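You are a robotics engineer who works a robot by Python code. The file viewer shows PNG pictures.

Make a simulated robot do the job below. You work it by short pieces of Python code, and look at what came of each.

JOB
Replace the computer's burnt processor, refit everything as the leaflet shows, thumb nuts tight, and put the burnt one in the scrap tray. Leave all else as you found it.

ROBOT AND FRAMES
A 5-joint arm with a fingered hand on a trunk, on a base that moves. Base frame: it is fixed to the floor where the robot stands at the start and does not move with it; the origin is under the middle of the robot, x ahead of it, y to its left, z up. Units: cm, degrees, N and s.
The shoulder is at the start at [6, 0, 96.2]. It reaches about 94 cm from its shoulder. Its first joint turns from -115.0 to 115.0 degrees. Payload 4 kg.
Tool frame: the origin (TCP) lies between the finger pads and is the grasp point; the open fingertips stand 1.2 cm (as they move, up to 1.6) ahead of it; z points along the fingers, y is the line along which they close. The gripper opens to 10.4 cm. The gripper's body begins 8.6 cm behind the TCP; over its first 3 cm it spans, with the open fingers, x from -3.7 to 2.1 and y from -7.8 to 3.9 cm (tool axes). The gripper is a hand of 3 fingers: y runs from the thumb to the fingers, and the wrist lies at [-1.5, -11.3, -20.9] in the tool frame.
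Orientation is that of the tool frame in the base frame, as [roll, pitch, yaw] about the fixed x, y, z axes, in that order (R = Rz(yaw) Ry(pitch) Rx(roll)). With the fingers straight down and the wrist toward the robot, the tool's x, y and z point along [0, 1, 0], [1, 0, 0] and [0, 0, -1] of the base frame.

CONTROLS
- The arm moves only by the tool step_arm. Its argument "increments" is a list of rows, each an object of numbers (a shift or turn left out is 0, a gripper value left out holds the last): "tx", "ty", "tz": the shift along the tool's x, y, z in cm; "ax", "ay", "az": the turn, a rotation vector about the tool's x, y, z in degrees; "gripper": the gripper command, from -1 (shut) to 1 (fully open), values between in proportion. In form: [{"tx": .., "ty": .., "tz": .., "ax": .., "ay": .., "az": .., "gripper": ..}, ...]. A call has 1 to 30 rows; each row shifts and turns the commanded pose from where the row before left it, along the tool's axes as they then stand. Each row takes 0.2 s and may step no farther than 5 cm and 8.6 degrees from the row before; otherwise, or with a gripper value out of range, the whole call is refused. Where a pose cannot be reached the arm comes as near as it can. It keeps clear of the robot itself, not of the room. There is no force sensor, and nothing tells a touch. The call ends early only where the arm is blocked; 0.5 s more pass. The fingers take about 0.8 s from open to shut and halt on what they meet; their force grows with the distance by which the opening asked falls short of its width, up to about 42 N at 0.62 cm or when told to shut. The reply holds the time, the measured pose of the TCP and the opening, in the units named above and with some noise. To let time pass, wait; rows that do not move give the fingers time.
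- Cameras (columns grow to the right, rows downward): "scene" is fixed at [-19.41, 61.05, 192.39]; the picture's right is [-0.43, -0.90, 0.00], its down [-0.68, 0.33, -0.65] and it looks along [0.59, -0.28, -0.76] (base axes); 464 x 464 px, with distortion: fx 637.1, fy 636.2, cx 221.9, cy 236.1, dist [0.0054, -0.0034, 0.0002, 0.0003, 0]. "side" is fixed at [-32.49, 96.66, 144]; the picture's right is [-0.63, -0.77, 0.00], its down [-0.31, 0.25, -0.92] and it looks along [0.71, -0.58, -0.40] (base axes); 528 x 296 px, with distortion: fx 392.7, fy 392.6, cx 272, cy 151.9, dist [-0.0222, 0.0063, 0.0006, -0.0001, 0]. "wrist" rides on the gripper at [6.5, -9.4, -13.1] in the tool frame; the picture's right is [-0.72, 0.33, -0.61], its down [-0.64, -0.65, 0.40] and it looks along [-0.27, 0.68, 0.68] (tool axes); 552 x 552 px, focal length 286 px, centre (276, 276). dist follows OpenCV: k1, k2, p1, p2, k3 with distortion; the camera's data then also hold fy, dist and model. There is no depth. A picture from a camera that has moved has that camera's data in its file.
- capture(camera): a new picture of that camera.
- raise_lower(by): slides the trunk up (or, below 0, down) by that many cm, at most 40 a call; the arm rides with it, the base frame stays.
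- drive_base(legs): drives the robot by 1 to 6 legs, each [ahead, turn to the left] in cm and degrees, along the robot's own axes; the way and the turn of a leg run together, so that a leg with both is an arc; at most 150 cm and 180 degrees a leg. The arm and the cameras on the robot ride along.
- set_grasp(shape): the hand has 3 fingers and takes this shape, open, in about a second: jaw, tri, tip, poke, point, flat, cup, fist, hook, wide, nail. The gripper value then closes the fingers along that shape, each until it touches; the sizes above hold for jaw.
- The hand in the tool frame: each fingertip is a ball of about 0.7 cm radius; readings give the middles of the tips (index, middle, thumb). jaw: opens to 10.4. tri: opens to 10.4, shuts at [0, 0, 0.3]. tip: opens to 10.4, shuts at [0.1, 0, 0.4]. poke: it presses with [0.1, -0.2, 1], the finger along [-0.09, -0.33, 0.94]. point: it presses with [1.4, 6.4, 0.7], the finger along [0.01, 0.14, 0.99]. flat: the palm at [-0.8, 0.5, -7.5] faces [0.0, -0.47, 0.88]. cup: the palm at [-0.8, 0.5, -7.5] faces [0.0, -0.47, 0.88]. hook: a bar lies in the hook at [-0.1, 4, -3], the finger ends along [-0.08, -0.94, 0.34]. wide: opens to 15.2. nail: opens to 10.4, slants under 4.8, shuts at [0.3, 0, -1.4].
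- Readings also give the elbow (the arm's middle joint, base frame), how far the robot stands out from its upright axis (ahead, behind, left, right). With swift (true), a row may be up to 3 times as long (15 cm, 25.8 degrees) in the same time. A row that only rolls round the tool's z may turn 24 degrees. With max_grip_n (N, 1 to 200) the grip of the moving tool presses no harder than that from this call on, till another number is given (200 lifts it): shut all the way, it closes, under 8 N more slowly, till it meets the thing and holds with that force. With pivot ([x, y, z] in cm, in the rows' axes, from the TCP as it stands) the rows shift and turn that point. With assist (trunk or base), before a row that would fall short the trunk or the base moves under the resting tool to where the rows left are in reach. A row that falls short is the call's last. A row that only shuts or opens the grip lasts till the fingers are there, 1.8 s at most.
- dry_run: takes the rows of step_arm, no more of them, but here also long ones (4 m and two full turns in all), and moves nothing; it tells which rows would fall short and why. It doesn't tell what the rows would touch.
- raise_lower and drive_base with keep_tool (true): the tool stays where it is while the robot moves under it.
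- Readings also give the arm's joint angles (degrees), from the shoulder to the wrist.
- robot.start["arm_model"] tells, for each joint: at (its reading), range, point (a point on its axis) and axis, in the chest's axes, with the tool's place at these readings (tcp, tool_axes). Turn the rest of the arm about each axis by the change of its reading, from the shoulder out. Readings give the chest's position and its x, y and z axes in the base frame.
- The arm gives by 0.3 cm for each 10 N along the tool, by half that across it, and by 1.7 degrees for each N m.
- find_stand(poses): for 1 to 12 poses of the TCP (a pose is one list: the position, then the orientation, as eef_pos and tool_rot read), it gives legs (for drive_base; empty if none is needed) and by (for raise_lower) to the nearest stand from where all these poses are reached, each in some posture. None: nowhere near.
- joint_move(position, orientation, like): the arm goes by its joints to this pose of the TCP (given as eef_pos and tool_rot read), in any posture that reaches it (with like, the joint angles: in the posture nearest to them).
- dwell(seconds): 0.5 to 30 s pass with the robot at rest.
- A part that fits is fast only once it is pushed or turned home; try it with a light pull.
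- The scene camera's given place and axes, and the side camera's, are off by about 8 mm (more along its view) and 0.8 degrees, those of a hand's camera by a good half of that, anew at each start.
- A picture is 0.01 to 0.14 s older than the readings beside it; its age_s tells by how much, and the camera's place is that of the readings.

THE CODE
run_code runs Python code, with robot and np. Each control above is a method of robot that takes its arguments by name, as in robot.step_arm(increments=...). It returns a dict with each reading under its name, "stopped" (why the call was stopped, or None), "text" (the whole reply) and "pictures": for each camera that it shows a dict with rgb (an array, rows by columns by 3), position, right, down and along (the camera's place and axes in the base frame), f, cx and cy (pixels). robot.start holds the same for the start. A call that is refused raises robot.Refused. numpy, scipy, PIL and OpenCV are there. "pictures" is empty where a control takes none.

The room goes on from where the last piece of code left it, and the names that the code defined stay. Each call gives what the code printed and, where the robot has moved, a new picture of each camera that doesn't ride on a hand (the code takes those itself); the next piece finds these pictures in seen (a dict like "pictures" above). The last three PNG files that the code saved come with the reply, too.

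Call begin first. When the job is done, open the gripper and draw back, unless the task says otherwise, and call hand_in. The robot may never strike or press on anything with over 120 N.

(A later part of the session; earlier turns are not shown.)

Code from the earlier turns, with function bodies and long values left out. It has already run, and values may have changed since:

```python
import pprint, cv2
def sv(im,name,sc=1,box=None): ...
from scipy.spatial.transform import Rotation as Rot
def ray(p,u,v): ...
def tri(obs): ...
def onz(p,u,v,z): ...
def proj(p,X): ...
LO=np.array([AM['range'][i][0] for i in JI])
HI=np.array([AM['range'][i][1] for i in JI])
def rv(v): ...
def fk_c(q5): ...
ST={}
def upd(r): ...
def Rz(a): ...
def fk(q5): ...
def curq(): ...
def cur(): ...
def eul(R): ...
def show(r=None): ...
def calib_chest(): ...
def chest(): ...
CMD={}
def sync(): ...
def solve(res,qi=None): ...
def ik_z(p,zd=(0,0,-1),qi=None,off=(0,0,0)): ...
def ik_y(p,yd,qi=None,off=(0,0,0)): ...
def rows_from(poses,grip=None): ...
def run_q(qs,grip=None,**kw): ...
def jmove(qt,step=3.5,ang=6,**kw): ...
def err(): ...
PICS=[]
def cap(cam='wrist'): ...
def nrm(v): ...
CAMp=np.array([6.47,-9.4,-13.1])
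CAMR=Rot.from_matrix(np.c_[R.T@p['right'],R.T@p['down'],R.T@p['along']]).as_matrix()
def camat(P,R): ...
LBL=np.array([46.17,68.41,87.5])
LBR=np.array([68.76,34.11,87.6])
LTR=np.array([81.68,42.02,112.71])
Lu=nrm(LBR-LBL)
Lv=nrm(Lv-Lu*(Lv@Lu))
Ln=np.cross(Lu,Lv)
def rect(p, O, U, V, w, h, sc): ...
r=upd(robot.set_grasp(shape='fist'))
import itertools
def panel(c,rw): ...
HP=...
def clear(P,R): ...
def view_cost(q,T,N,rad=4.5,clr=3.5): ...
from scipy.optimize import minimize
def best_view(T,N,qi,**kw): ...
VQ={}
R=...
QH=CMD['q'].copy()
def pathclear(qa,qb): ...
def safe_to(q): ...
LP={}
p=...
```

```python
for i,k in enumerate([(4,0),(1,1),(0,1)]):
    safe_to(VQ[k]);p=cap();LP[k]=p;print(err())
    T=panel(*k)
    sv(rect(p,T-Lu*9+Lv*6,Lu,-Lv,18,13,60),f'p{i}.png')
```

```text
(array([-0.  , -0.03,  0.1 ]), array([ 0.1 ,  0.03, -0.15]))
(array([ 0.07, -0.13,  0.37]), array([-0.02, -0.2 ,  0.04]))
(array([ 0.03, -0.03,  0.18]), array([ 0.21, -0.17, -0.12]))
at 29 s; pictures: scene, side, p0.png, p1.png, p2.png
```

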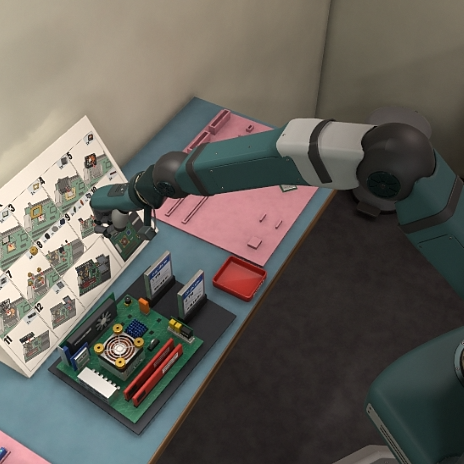

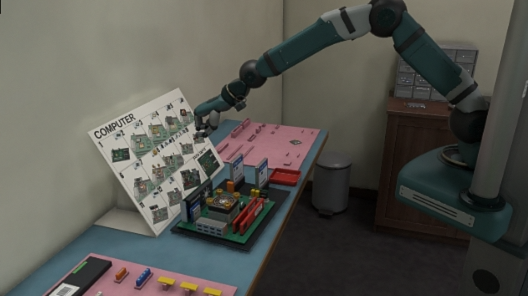

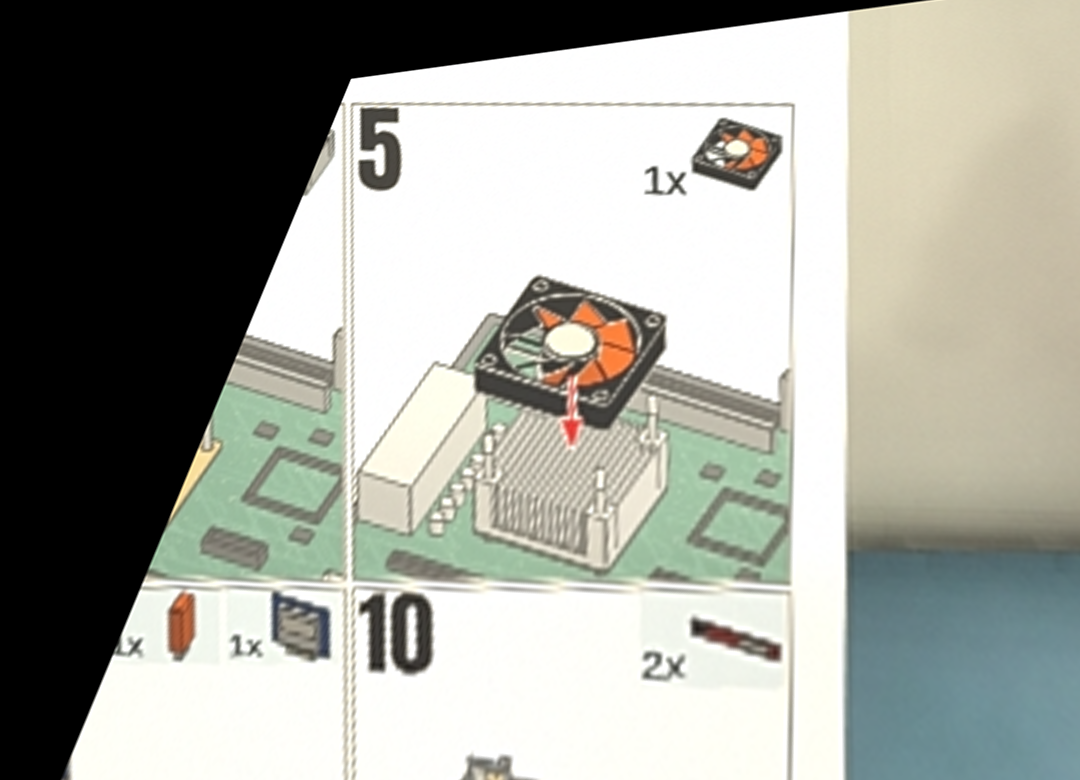

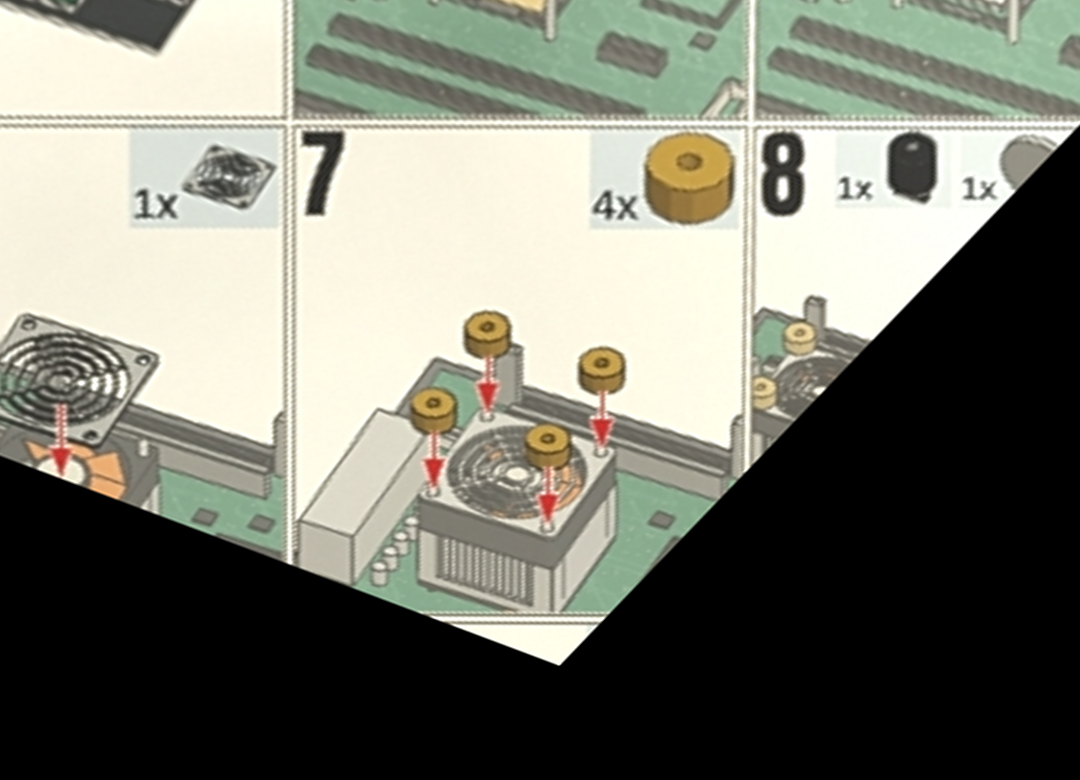

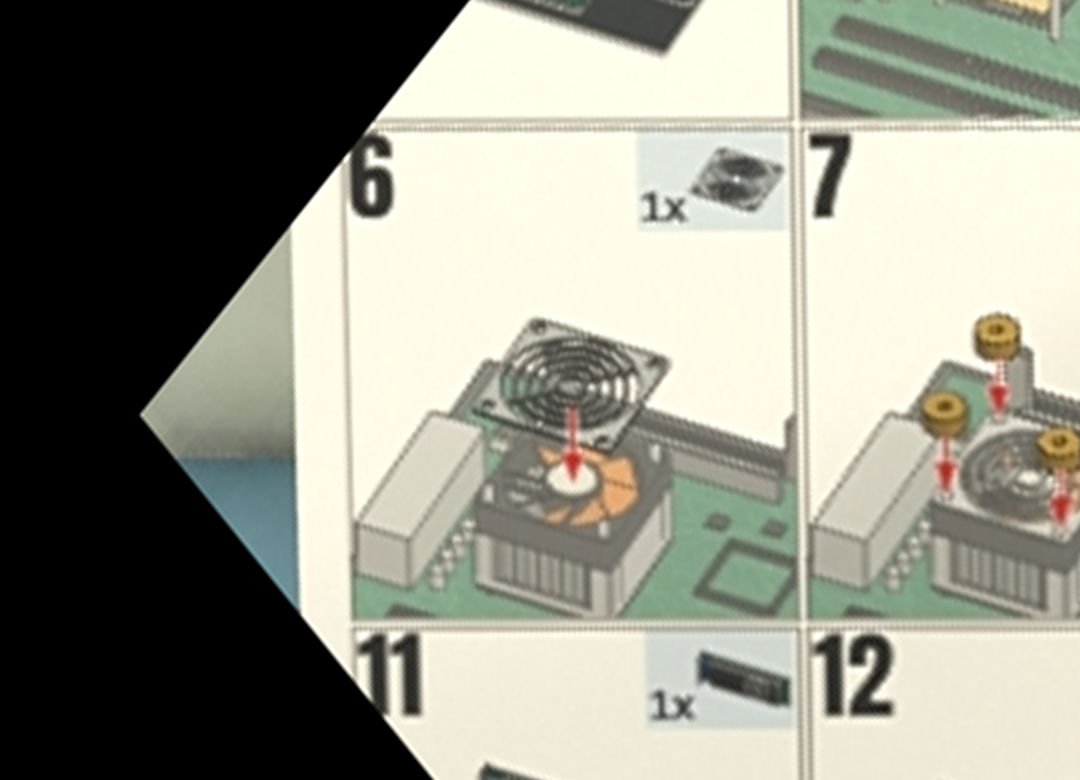

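```python
q,f=best_view(panel(3,1),Ln,CMD['q'],rad=8);VQ[3,1]=q;print(q,f)
for i,k in enumerate([(2.75,2),(4,2),(3,1)]):
    safe_to(VQ[k]);p=cap();LP[k]=p;print(err())
    T=panel(*k)
    sv(rect(p,T-Lu*13+Lv*8,Lu,-Lv,26,16,45),f'p{i}.png')
safe_to(QH)
```

```text
[-29.46  39.99  87.14 -10.13  -5.68] -15.459234754330271
(array([-0.04, -0.04,  0.34]), array([ 0.01, -0.  , -0.13]))
(array([-0.08,  0.11,  0.18]), array([ 0.08, -0.13,  0.1 ]))
(array([-0.1 ,  0.08,  0.09]), array([-0.06,  0.2 , -0.02]))
at 36 s; pictures: scene, side, p0.png, p1.png, p2.png
```

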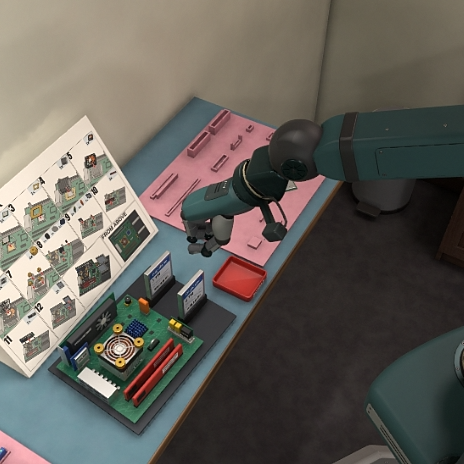

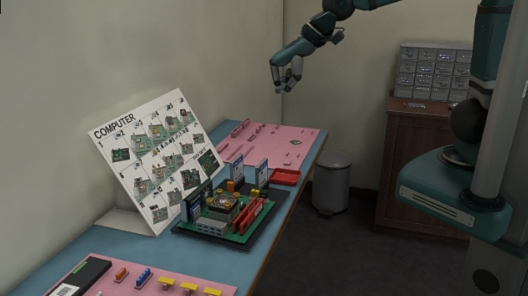

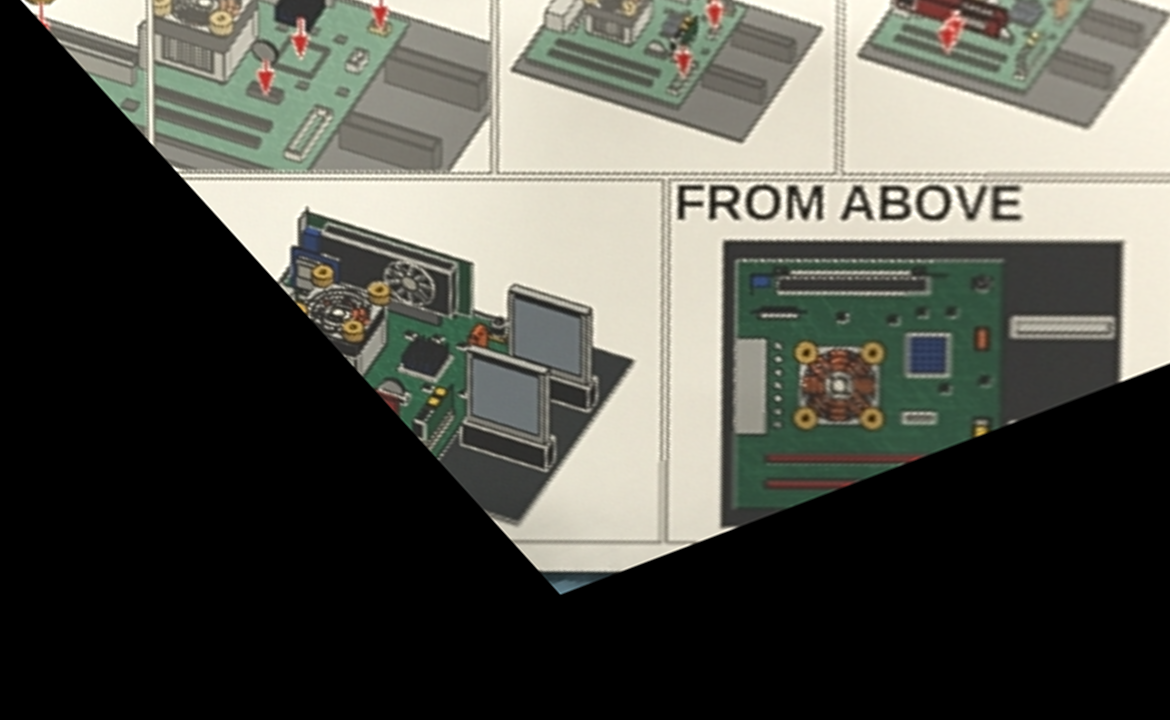

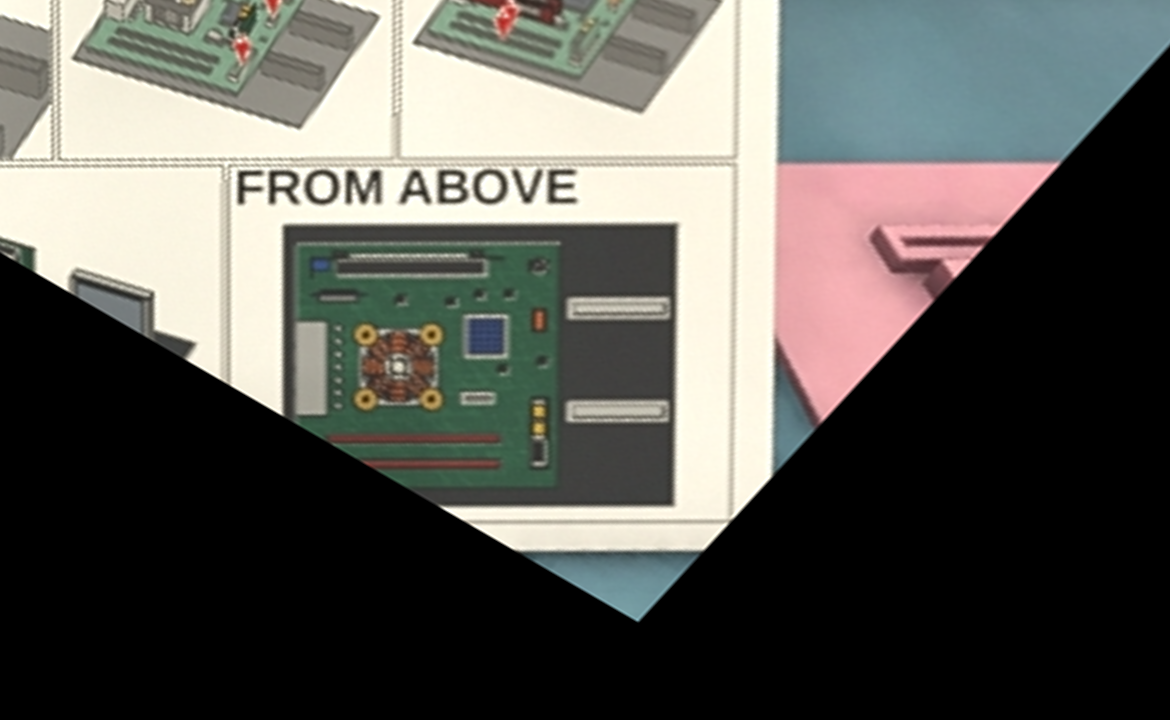

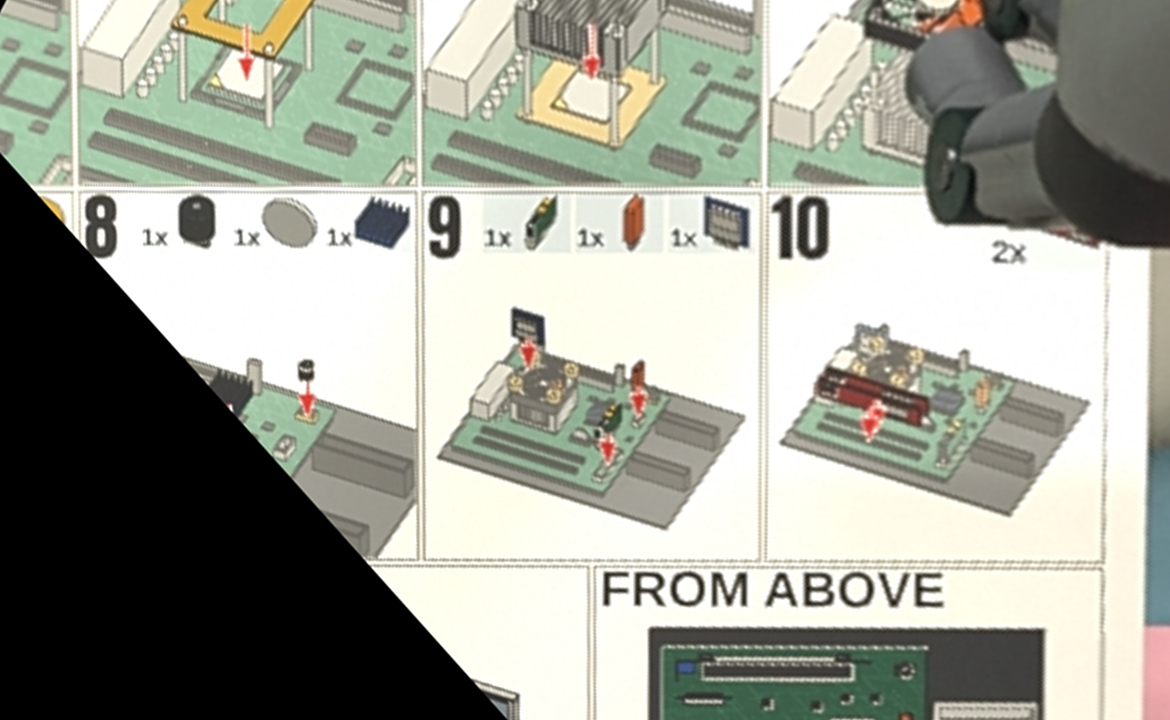

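```python
FAN=np.array([41.07,52.18,93.75])
def aim(T,dist,roll,pitch,uv=(150,230),qi=None):
    # camera 'dist' from T, T at pixel uv, given roll joint and summed pitch
    d=nrm([(uv[0]-276)/285.7,(uv[1]-276)/285.7,1])*dist;off=CAMp+CAMR@d
    return solve(lambda P,R,q:np.r_[P+R@off-T,q[4]-roll,q[1]+q[2]+q[3]-pitch],qi)
BV=[]
for roll,pitch,uv,dist in[(0,143,(150,250),24),(0,165,(170,200),27),(35,143,(150,230),24),(-35,143,(170,330),25),(0,115,(130,330),20),(-70,130,(200,430),24),(70,140,(150,180),25)]:
    q,e=aim(FAN,dist,roll,pitch,uv);P,R=fk(q);print(q,round(e,2),P,round(clear(P,R),1),(P+R@CAMp))
    BV.append(q)
```

```text
[-46.61  24.12 105.81  13.07   0.  ] 0.0 [ 44.91  43.48 100.63] 3.5 [ 33.75  41.08 113.73]
[-44.95  29.73  87.5   47.77   0.  ] 0.0 [ 44.58  40.76 103.06] 4.3 [ 37.31  42.64 118.73]
[-45.72  20.87 121.6    0.53  35.  ] 0.0 [40.47 40.14 96.52] -2.0 [ 32.3   39.03 111.81]
[-56.79  28.4   92.51  22.09 -35.  ] 0.0 [ 41.14  52.36 104.01] 5.5 [ 29.73  44.98 114.83]
[-49.11  27.59 118.29 -30.89   0.  ] 0.0 [45.36 47.89 99.94] 0.3 [ 31.01  41.18 107.09]
[-66.86  26.61 117.05 -13.67 -70.  ] 0.0 [31.73 53.2  97.18] -3.1 [ 23.03  39.32 102.98]
[-51.21  22.96 136.7  -19.66  70.  ] 0.0 [32.97 39.79 91.94] -8.3 [ 28.01  36.58 108.28]
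at 36 s; pictures: none, as the robot has not moved
```

```python
def readavg(n=3):
    ps=[];Rs=[];qs=[]
    for i in range(n):
        r=upd(robot.dwell(seconds=0.5));a,b=cur();ps.append(a);Rs.append(b);qs.append(curq())
    return np.array(ps),Rot.from_matrix(Rs),np.array(qs)
BP=[]
for roll,pitch,uv,dist in[(0,143,(150,250),24),(0,165,(170,200),27),(35,143,(150,230),24),(-35,143,(170,330),25),(0,115,(130,330),20),(-70,130,(200,430),24),(70,140,(150,180),25)]:
    while True:
        q,e=aim(FAN,dist,roll,pitch,uv)
        if clear(*fk(q))>=3.4 or dist>45:break
        dist+=1
    print(dist,q,e,clear(*fk(q)))
    if clear(*fk(q))<3.4: continue
    safe_to(q);ps,Rs,qs=readavg(3);p=cap();BP.append(p);p['ravg']=(ps.mean(0),Rs.mean().as_matrix());p['qavg']=qs.mean(0);p['cmd']=(CMD['p'],CMD['R'],CMD['q'])
    print(ps.std(0),ps.mean(0)-CMD['p'],qs.mean(0)-CMD['q'],p['position']-camat(*cur())['position'])
sv(BP[0]['rgb'],'a.png',2);sv(BP[3]['rgb'],'b.png',2);sv(BP[4]['rgb'],'c.png',2)
```

```text
24 [-46.61  24.12 105.81  13.07   0.  ] 3.8918028444724e-14 3.5302255971851793
[0.   0.02 0.01] [-0.1  -0.06  0.26] [-0.09 -0.32  0.02  0.23  0.1 ] [-0.07 -0.08  0.15]
27 [-44.95  29.73  87.5   47.77   0.  ] 2.2014497022946104e-13 4.339087625873901
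[0. 0. 0.] [-0.02 -0.02  0.09] [-0.05 -0.13 -0.1   0.03  0.2 ] [0.09 0.07 0.25]
32 [-44.83   6.16 129.58   7.27  35.  ] 1.3274033742241475e-13 4.034373732759647
[0. 0. 0.] [0.04 0.05 0.23] [-0.07  0.04 -0.18  0.03  0.2 ] [-0.06 -0.13 -0.01]
25 [-56.79  28.4   92.51  22.09 -35.  ] 2.4252313104790363e-13 5.507253489481684
[0. 0. 0.] [ 0.12 -0.1   0.34] [ 0.09 -0.   -0.21  0.21 -0.07] [ 0.08  0.05 -0.06]
25 [-49.21  18.77 125.28 -29.05  -0.  ] 3.177643716158125e-14 3.587834705834865
[0. 0. 0.] [-0.13 -0.02  0.33] [-0.09 -0.17  0.02 -0.05  0.  ] [ 0.14 -0.03 -0.02]
41 [-74.6   -3.2  144.28 -11.08 -70.  ] 3.3553871370252166e-13 3.474319301355351
[0. 0. 0.] [0.09 0.11 0.25] [-0.07 -0.   -0.28  0.18  0.1 ] [-0.2  -0.11  0.02]
41 [-51.65 -10.67 147.     6.62  69.73] 4.998801843774641 4.045529056526348
[0. 0. 0.] [-0.09  0.14  0.32] [-0.25  0.07 -0.5   0.48  0.07] [ 0.24 -0.15 -0.12]
at 67 s; pictures: scene, side, a.png, b.png, c.png
```

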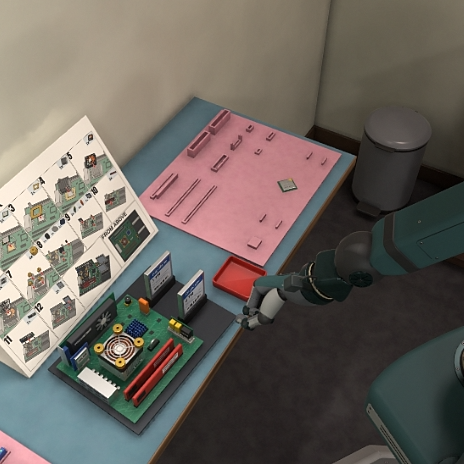

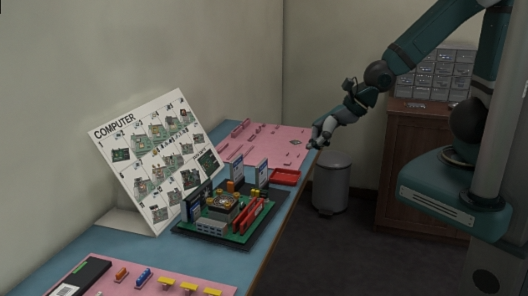

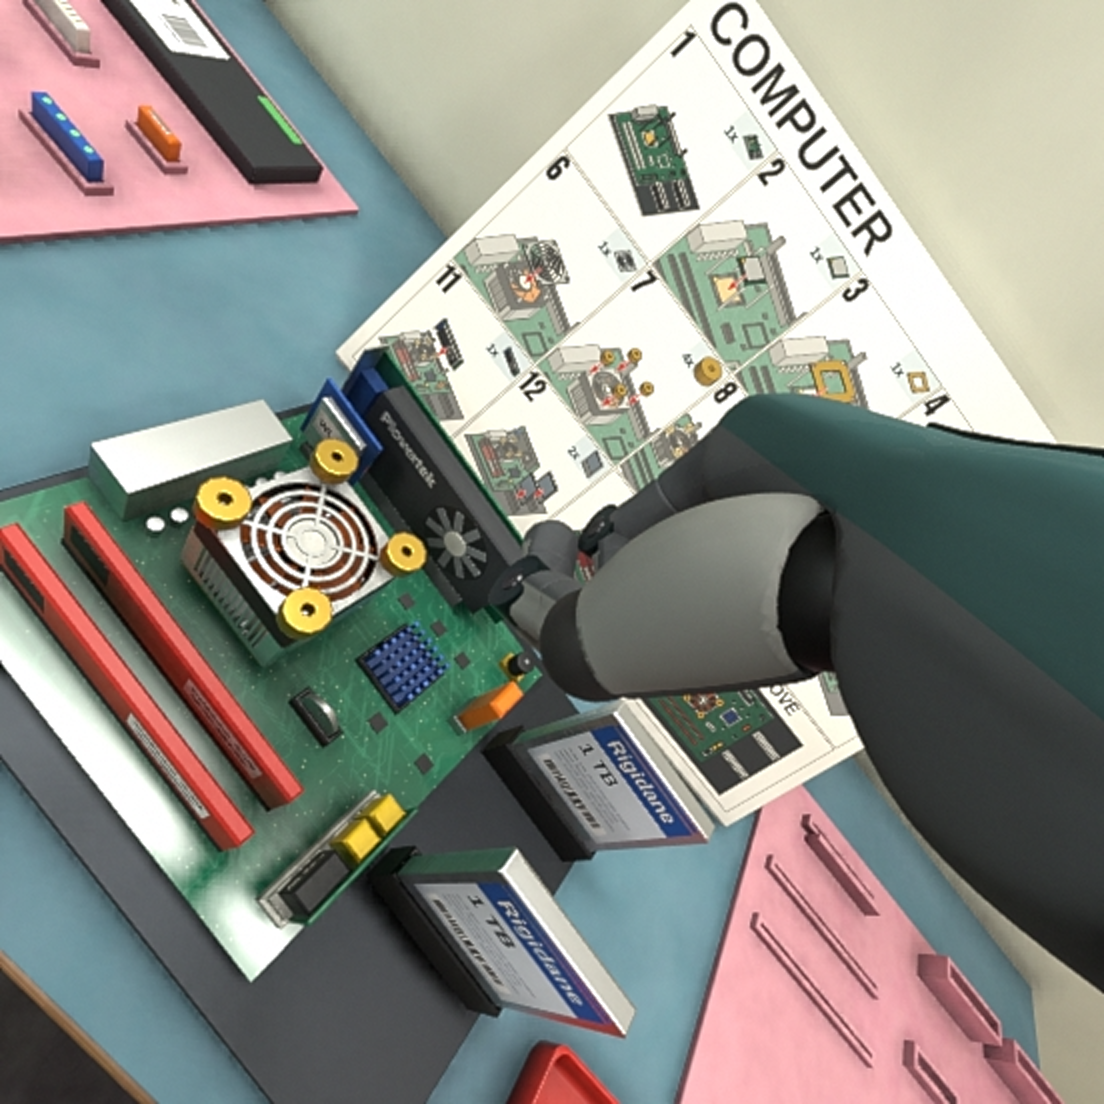

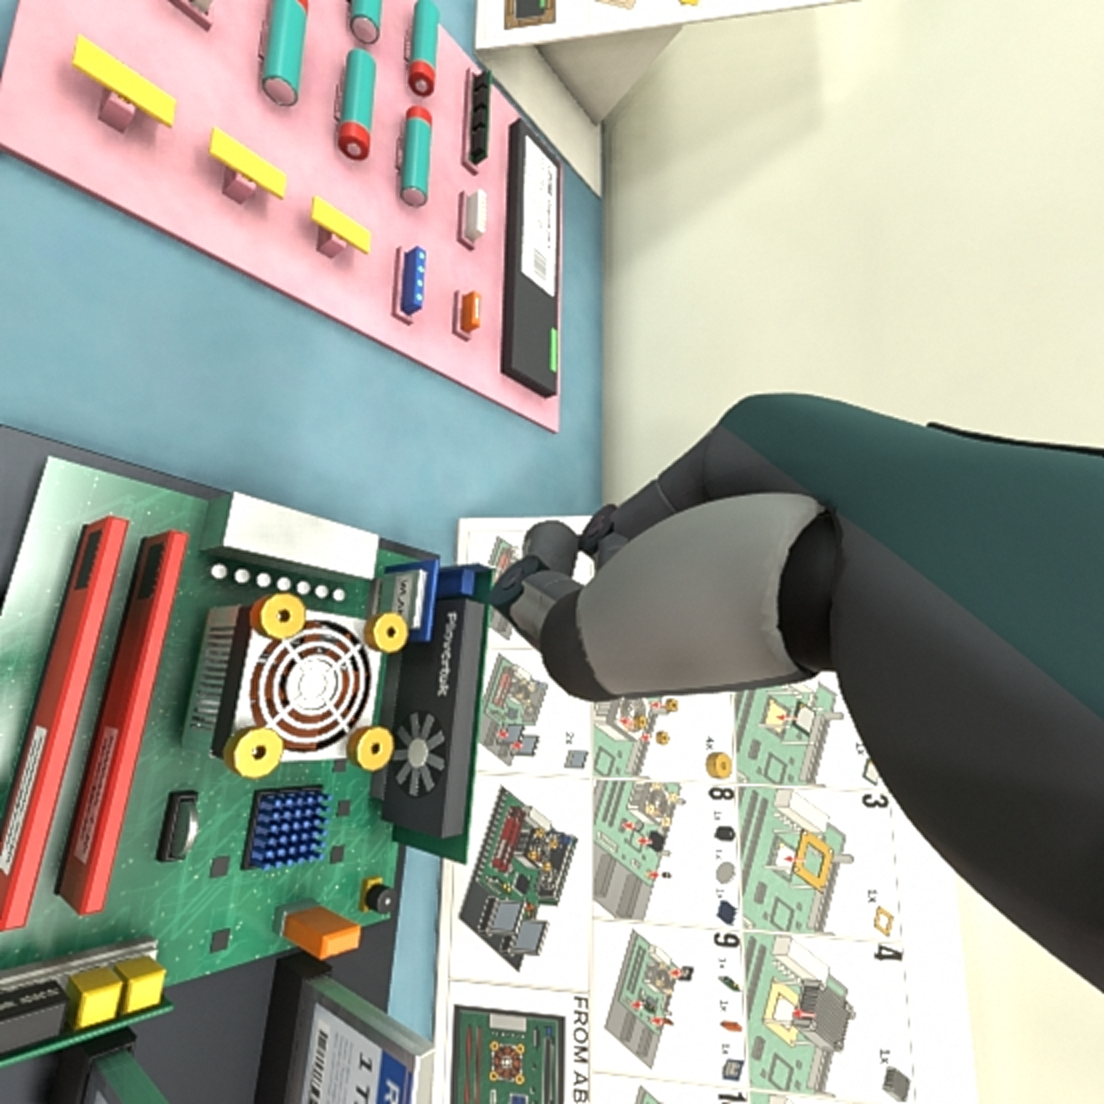

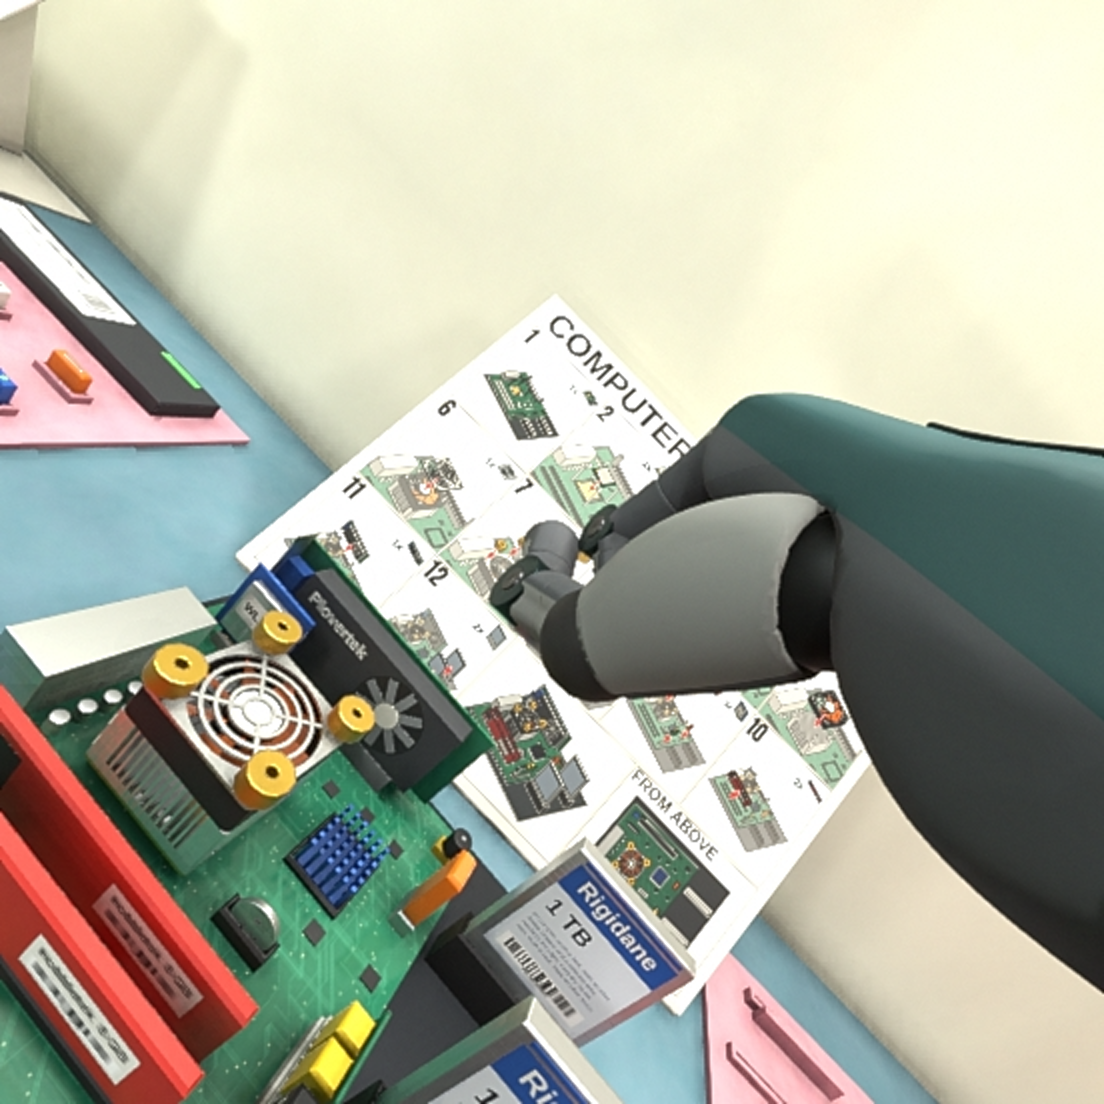

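```python
safe_to(QH)
def handmask(p):
    m=np.ones((552,552),np.uint8)*255
    cv2.fillPoly(m,[np.array([[552,205],[365,188],[235,262],[235,310],[280,360],[400,355],[420,400],[552,510]])],0)
    return m
ALL=list(LP.values())+BP
def planematch(pics,O,U,V,w,h,sc,half=14,srch=22,step=28,minres=0,maskf=handmask):
    ims=[];ms=[]
    for p in pics:
        g=dict(p);g['rgb']=cv2.cvtColor(p['rgb'],cv2.COLOR_RGB2GRAY).astype(np.float32)
        ims.append(cv2.GaussianBlur(rect(g,O,U,V,w,h,sc),(0,0),1.5))
        g['rgb']=cv2.erode(maskf(p),np.ones((5,5)),borderValue=0);ms.append(rect(g,O,U,V,w,h,sc)>250)
    tracks=[]
    H,W=ims[0].shape
    for y in range(half+srch,H-half-srch,step):
        for x in range(half+srch,W-half-srch,step):
            X=O+U*(x+.5)/sc+V*(y+.5)/sc
            vis=[i for i in range(len(pics)) if (X-pics[i]['position'])@pics[i]['along']>3 and ms[i][y-half-6:y+half+7,x-half-6:x+half+7].all()]
            if len(vis)<3:continue
            ref=min(vis,key=lambda i:np.linalg.norm(X-pics[i]['position']))
            T=ims[ref][y-half:y+half+1,x-half:x+half+1]
            gx,gy=np.gradient(T);ev=np.linalg.eigvalsh([[np.mean(gx*gx),np.mean(gx*gy)],[np.mean(gx*gy),np.mean(gy*gy)]])
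            if ev[0]<12:continue
            tr={}
            for i in vis:
                S=ims[i][y-half-srch:y+half+srch+1,x-half-srch:x+half+srch+1]
                c=cv2.matchTemplate(S,T,cv2.TM_CCOEFF_NORMED);_,mx,_,(a,b)=cv2.minMaxLoc(c)
                if mx<0.85 or a in(0,2*srch) or b in(0,2*srch):continue
                dx=(c[b,a-1]-c[b,a+1])/(2*(c[b,a-1]-2*mx+c[b,a+1]));dy=(c[b-1,a]-c[b+1,a])/(2*(c[b-1,a]-2*mx+c[b+1,a]))
                tr[i]=proj(pics[i],X+U*(a+dx-srch)/sc+V*(b+dy-srch)/sc)
            if len(tr)>=3:tracks.append((X,tr))
    return tracks
TR=planematch(ALL,LBL+Lv*29+Lu*1,Lu,-Lv,42,28,20)
print(len(TR),[sum(i in t for _,t in TR) for i in range(len(ALL))])
# nut centres by colour for near points
def blobs(p,lo=(18,90,140),hi=(35,255,255)):
    h=cv2.cvtColor(p['rgb'],cv2.COLOR_RGB2HSV);return cv2.inRange(h,lo,hi)
tiles=[]
for p in BP:
    tiles.append(rect(p,np.array([47.,58,94.7]),np.array([0,-1.,0]),np.array([-1.,0,0]),12,12,28))
tiles.append(np.zeros_like(tiles[0]))
sv(np.vstack([np.hstack(tiles[:4]),np.hstack(tiles[4:])]),'a.png')
```

```text
269 [94, 82, 31, 26, 74, 147, 128, 141, 95, 104, 108, 201, 104, 93, 61, 164]
at 70 s; pictures: scene, side, a.png
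```

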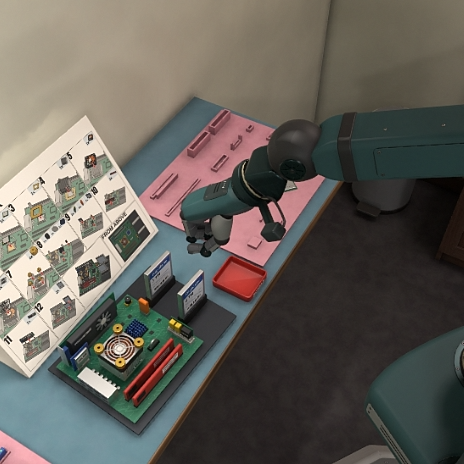

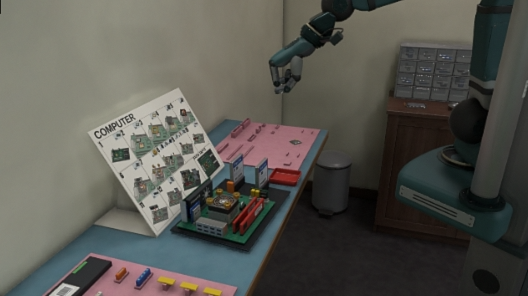

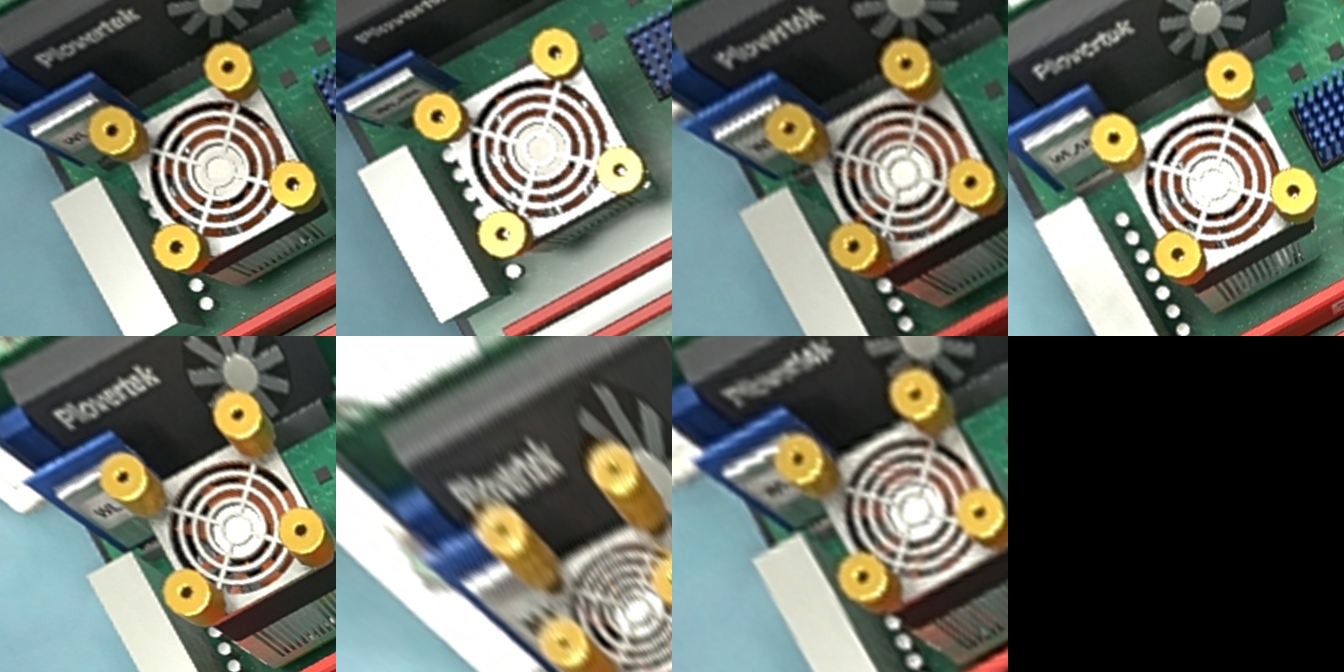

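```python
man={0:[(112,131),(227,67),(292,184),(176,247)],1:[(437,116),(555,51),(620,170),(503,234)],2:[(790,128),(905,65),(969,182),(852,246)],3:[(1114,138),(1230,75),(1293,191),(1177,255)],
4:[(122,477),(237,415),(301,530),(186,593)],6:[(798,460),(915,395),(980,514),(863,578)]}
NT=[]
for k in range(4):
    tr={}
    for i,l in man.items():
        x,y=l[k];x%=336;y%=336
        X=np.array([47.-(y+.5)/28,58-(x+.5)/28,94.7]);tr[9+i]=proj(BP[i],X)
    X,e=tri([(ALL[i],*uv) for i,uv in tr.items()]);print(X,np.array(e));NT.append((X,tr))
def campose(p): return np.array(p['position'],float),Rot.from_matrix(np.c_[p['right'],p['down'],p['along']]).as_matrix()
def toolpose(p,src):
    if src=='cam':
        c,M=campose(p);R=M@CAMR.T;return c-R@CAMp,R
    if src=='eef': return p['eef']
    if src=='q': return fk(p['q'])
from scipy.sparse import lil_matrix
def BA(pics,tracks,srcs,sp=0.1,sr=0.15,spx=0.3):
    n=len(pics);m=len(tracks)
    pri=[[toolpose(p,s_) for s_ in srcs] for p in pics]
    ci=np.array([i for j,(X,t) in enumerate(tracks) for i in t]);pj=np.array([j for j,(X,t) in enumerate(tracks) for i in t]);uv=np.array([t[i] for X,t in tracks for i in t])
    P0=np.array([a[0][0] for a in pri]);R0=np.array([a[0][1] for a in pri])
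    def unpack(x):
        he=x[:7];d=x[7:7+6*n].reshape(n,6);X=x[7+6*n:].reshape(m,3)
        P=P0+d[:,:3];R=Rot.from_rotvec(np.radians(d[:,3:])).as_matrix()@R0
        return he,P,R,X
    def res(x):
        he,P,R,X=unpack(x);C=P+R@(CAMp+he[:3]);M=R@(CAMR@rv(he[3:6]))
        Y=np.einsum('nji,nj->ni',M[ci],X[pj]-C[ci]);e=(276+(285.7)*Y[:,:2]/Y[:,2:]+he[6]-uv)/spx
        e=e/np.sqrt(np.sqrt(1+(e**2).sum(1,keepdims=True)/4))
        o=[e.ravel()]
        for i in range(n):
            for a,b in pri[i]: o.append(np.r_[(P[i]-a)/sp,np.degrees(Rot.from_matrix(R[i]@b.T).as_rotvec())/sr])
        o.append(np.r_[he[:3]/.4,he[3:6]/.5,(he[6]+.5)/0.3]);return np.concatenate(o)
    x0=np.r_[np.zeros(7+6*n),np.array([X for X,t in tracks]).ravel()]
    N=len(res(x0));S=lil_matrix((N,len(x0)),dtype=int);k=len(ci)
    for a in range(k):
        S[2*a:2*a+2,:7]=1;S[2*a:2*a+2,7+6*ci[a]:13+6*ci[a]]=1;S[2*a:2*a+2,7+6*n+3*pj[a]:10+6*n+3*pj[a]]=1
    L=6*len(srcs)
    for i in range(n):S[2*k+L*i:2*k+L*i+L,7+6*i:13+6*i]=1
    S[-7:,:7]=1
    from scipy.optimize._numdiff import approx_derivative,group_columns
    from scipy.sparse.linalg import spsolve
    import scipy.sparse as sp_
    S=S.tocsr();g=group_columns(S);x=x0
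    for it in range(12):
        f=res(x);J=approx_derivative(res,x,sparsity=(S,g),method='2-point',abs_step=1e-5)
        x=x-spsolve((J.T@J+1e-3*sp_.eye(len(x))).tocsc(),J.T@f)
    f=res(x);he,P,R,X=unpack(x)
    print(srcs,'he',he,'px med',np.median(np.abs(f[:2*k]))*spx,'prior rms',f[2*k:-7].reshape(n,len(srcs),6).std(0)*np.r_[[sp]*3,[sr]*3])
    return he,P,R,X
import time;t=time.time()
for srcs in(['cam'],['eef'],['q'],['cam','eef','q']):
    he,Pb,Rb,Xb=BA(ALL,TR+NT,srcs);print(Xb[-4:].ravel(),time.time()-t)
```

```text
[43.11 54.84 93.37] [0.21 0.16 0.05 0.23 0.07 0.47]
[45.58 50.48 93.28] [0.19 0.12 0.07 0.23 0.05 0.46]
[41.08 47.99 93.37] [0.19 0.13 0.09 0.22 0.05 0.46]
[38.63 52.37 93.45] [0.18 0.13 0.08 0.26 0.09 0.49]
['cam'] he [-0.22  0.06  0.1  -0.26 -0.33  0.04 -0.21] px med 0.12636499193073342 prior rms [[0.1  0.03 0.05 0.1  0.14 0.08]]
[43.06 54.64 93.26 45.47 50.25 93.25 41.05 47.82 93.26 38.65 52.25 93.23] 2.3446009159088135
['eef'] he [-0.21  0.12  0.06 -0.11 -0.48  0.15 -0.55] px med 0.08682603139626245 prior rms [[0.07 0.06 0.08 0.06 0.14 0.13]]
[42.95 54.6  93.39 45.32 50.22 93.39 40.93 47.83 93.4  38.56 52.24 93.36] 4.328671216964722
['q'] he [-0.19  0.13  0.08 -0.08 -0.42  0.06 -0.57] px med 0.11601451076905202 prior rms [[0.08 0.05 0.05 0.07 0.14 0.09]]
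[42.95 54.69 93.33 45.34 50.33 93.33 40.95 47.92 93.34 38.57 52.32 93.3 ] 6.381964683532715
['cam', 'eef', 'q'] he [-0.24  0.09  0.05 -0.19 -0.42  0.07 -0.34] px med 0.10376919976428382 prior rms [[0.1  0.05 0.05 0.09 0.09 0.09]
 [0.08 0.07 0.09 0.08 0.11 0.1 ]
 [0.06 0.05 0.04 0.07 0.1  0.08]]
[43.03 54.65 93.3  45.42 50.26 93.29 41.02 47.85 93.3  38.62 52.27 93.26] 11.102503776550293
at 70 s; pictures: none, as the robot has not moved
```

```python
HE=he.copy();HEp=CAMp+HE[:3];HER=CAMR@rv(HE[3:6])
def setcam(p,P,R):
    M=R@HER;p.update(position=P+R@HEp,right=M[:,0],down=M[:,1],along=M[:,2],cx=276+HE[6],cy=276+HE[6]);p['tool']=(P,R)
for i,p in enumerate(ALL):
    p['raw']=campose(p);setcam(p,Pb[i],Rb[i])
def fuse(p):
    L=[toolpose(p,s_) for s_ in('cam','eef','q')]
    return np.mean([a for a,b in L],0),Rot.from_matrix([b for a,b in L]).mean().as_matrix()
def cap(cam='wrist'):
    r=robot.capture(camera=cam);p=r['pictures'][cam]
    if cam=='wrist':
        p['eef']=cur();p['tips']=np.array(ST['fingertips']);p['q']=curq();p['raw']=campose(p);p['cmd']=(CMD['p'].copy(),CMD['R'].copy())
        setcam(p,*fuse(p));PICS.append(p)
    return p
# refine chest from bundle poses
dP=np.array([Pb[i]-fk(p['q'])[0] for i,p in enumerate(ALL)]);print(dP.mean(0),dP.std(0))
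NUT=Xb[-4:].copy();BO=NUT.mean(0);BO[2]=0;BYAW=28.5
BF=Rz(BYAW)   # board axes: f (away), l (left), z
def B(f,l,z): return BO+BF@np.array([f,l,z],float)
def toB(X): return (np.array(X)-BO)@BF
print(toB(NUT))
def T2(*obs,sc=2):
    X,e=tri([(p,(u+.5)/sc-.5,(v+.5)/sc-.5) for p,u,v in obs]);return toB(X),np.round(e,2)
a,b,c=BP[0],BP[3],BP[4]
for k,o in {'wlan TL':[(a,330,379),(c,261,564),(b,438,557)],'wlan TR':[(a,382,449),(c,315,626),(b,429,640)],'gpu pcb TL':[(a,381,346),(c,313,536),(b,491,567)],'gpu pcb TR':[(c,494,744),(b,466,862)],
'gpu shroud TFL':[(a,384,393),(c,316,574),(b,461,598)],'io TFR':[(a,127,493),(c,46,678),(b,221,545)],'io TBR':[(a,292,437),(c,219,628),(b,374,579)],'io TFL':[(a,90,443),(c,5,627),(b,233,494)],
'ram2 TR back':[(a,302,792),(c,256,1013),(b,103,909)],'ram2 TL':[(a,83,503),(b,187,533)],'pcb FR':[(a,251,980),(c,251,980)],'disk2 TL':[(a,513,849),(c,531,1001)],'disk1 TR':[(a,712,838),(c,696,972)],
'gpu hub':[(a,455,544),(b,417,753),(c,384,715)],'chip':[(a,377,722),(b,220,867),(c,313,934)],'grille c':[(a,312,540),(b,313,684),(c,254,712)],'orange top':[(a,508,697),(b,342,940),(c,462,868)],'mat corner':[(a,358,211),(b,558,432),(c,249,441)]}.items():
    print(k,*T2(*o))
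```

```text
[ 0.02 -0.07  0.07] [0.06 0.05 0.04]
[[ 2.5   2.5  93.3 ]
 [ 2.51 -2.5  93.29]
 [-2.51 -2.51 93.3 ]
 [-2.5   2.51 93.26]]
wlan TL [ 6.1   6.9  91.66] [0.06 0.07 0.07]
wlan TR [ 5.89  2.52 91.93] [0.04 0.04 0.02]
gpu pcb TL [ 8.    6.63 93.85] [0.06 0.07 0.05]
gpu pcb TR [ 8.72 -8.   93.31] [0.04 0.04]
gpu shroud TFL [ 6.92  4.71 93.12] [0.1  0.1  0.19]
io TFR [-3.81  5.37 89.63] [0.04 0.04 0.02]
io TBR [ 3.94  5.51 89.25] [0.18 0.19 0.03]
io TFL [-3.85  7.66 89.77] [0.05 0.04 0.05]
ram2 TR back [-5.19 -7.94 89.74] [0.06 0.02 0.07]
ram2 TL [-5.24  5.51 89.78] [0.02 0.02]
pcb FR [-11.19  -7.27 100.95] [1.32 1.32]
disk2 TL [ -2.98 -13.38  95.95] [0.04 0.04]
disk1 TR [  4.5  -20.35  96.19] [0.01 0.01]
gpu hub [ 7.04 -3.1  90.69] [0.04 0.03 0.07]
chip [-0.07 -8.08 86.81] [0.04 0.04 0.03]
grille c [ 0.1   0.06 91.71] [0.06 0.07 0.07]
orange top [  3.82 -10.74  91.07] [0.03 0.03 0.01]
mat corner [23.33 23.19 85.27] [0.1  0.07 0.03]
at 70 s; pictures: none, as the robot has not moved
```

```python
def crop(p,T,rad=4.5,n=700,lines=None,pts=None,up=(0,0,1)):
    # virtual upright camera looking at T
    d=T-p['position'];D=np.linalg.norm(d);d=d/D;U=nrm(np.cross(d,up));V=np.cross(d,U);sc=n/(2*rad)
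    O=T-U*rad-V*rad;im=rect(p,O,U,V,2*rad,2*rad,sc).copy()
    def px(X):
        w=np.array(X)-p['position'];Y=p['position']+w*D/(w@d)-O;return np.array([Y@U*sc-.5,Y@V*sc-.5])
    for L in lines or []:
        cv2.polylines(im,[np.round(np.array([px(x) for x in L])*16).astype(np.int32)],False,(255,0,255),1,cv2.LINE_AA,4)
    for X in pts or []:
        cv2.circle(im,tuple(np.round(px(X)*16).astype(int)),40,(0,255,255),-1,cv2.LINE_AA,4)
    def back(x,y): return (p,*proj(p,O+U*(x+.5)/sc+V*(y+.5)/sc))
    crop.back=back
    return im
def circ(c,r,n=24): return [np.array(c)+r*np.array([np.cos(t),np.sin(t),0]) for t in np.linspace(0,2*np.pi,n+1)]
def sq(h,z,c=(0,0)): return [B(c[0]+a*h,c[1]+b*h,z) for a,b in[(1,1),(1,-1),(-1,-1),(-1,1),(1,1)]]
L=[circ(n,.9) for n in NUT]+[sq(3,92.2),sq(3,87.5)]
sv(np.hstack([crop(BP[4],B(0,0,91),5.5),crop(BP[4],B(0,0,91),5.5,lines=L)]),'a.png')
sv(np.hstack([crop(BP[0],B(0,0,91),5.5),crop(BP[0],B(0,0,91),5.5,lines=L)]),'b.png')
sv(np.hstack([crop(BP[5],B(0,0,91),5.5),crop(BP[5],B(0,0,91),5.5,lines=L)]),'c.png')
```

```text
at 70 s; pictures: a.png, b.png, c.png
```

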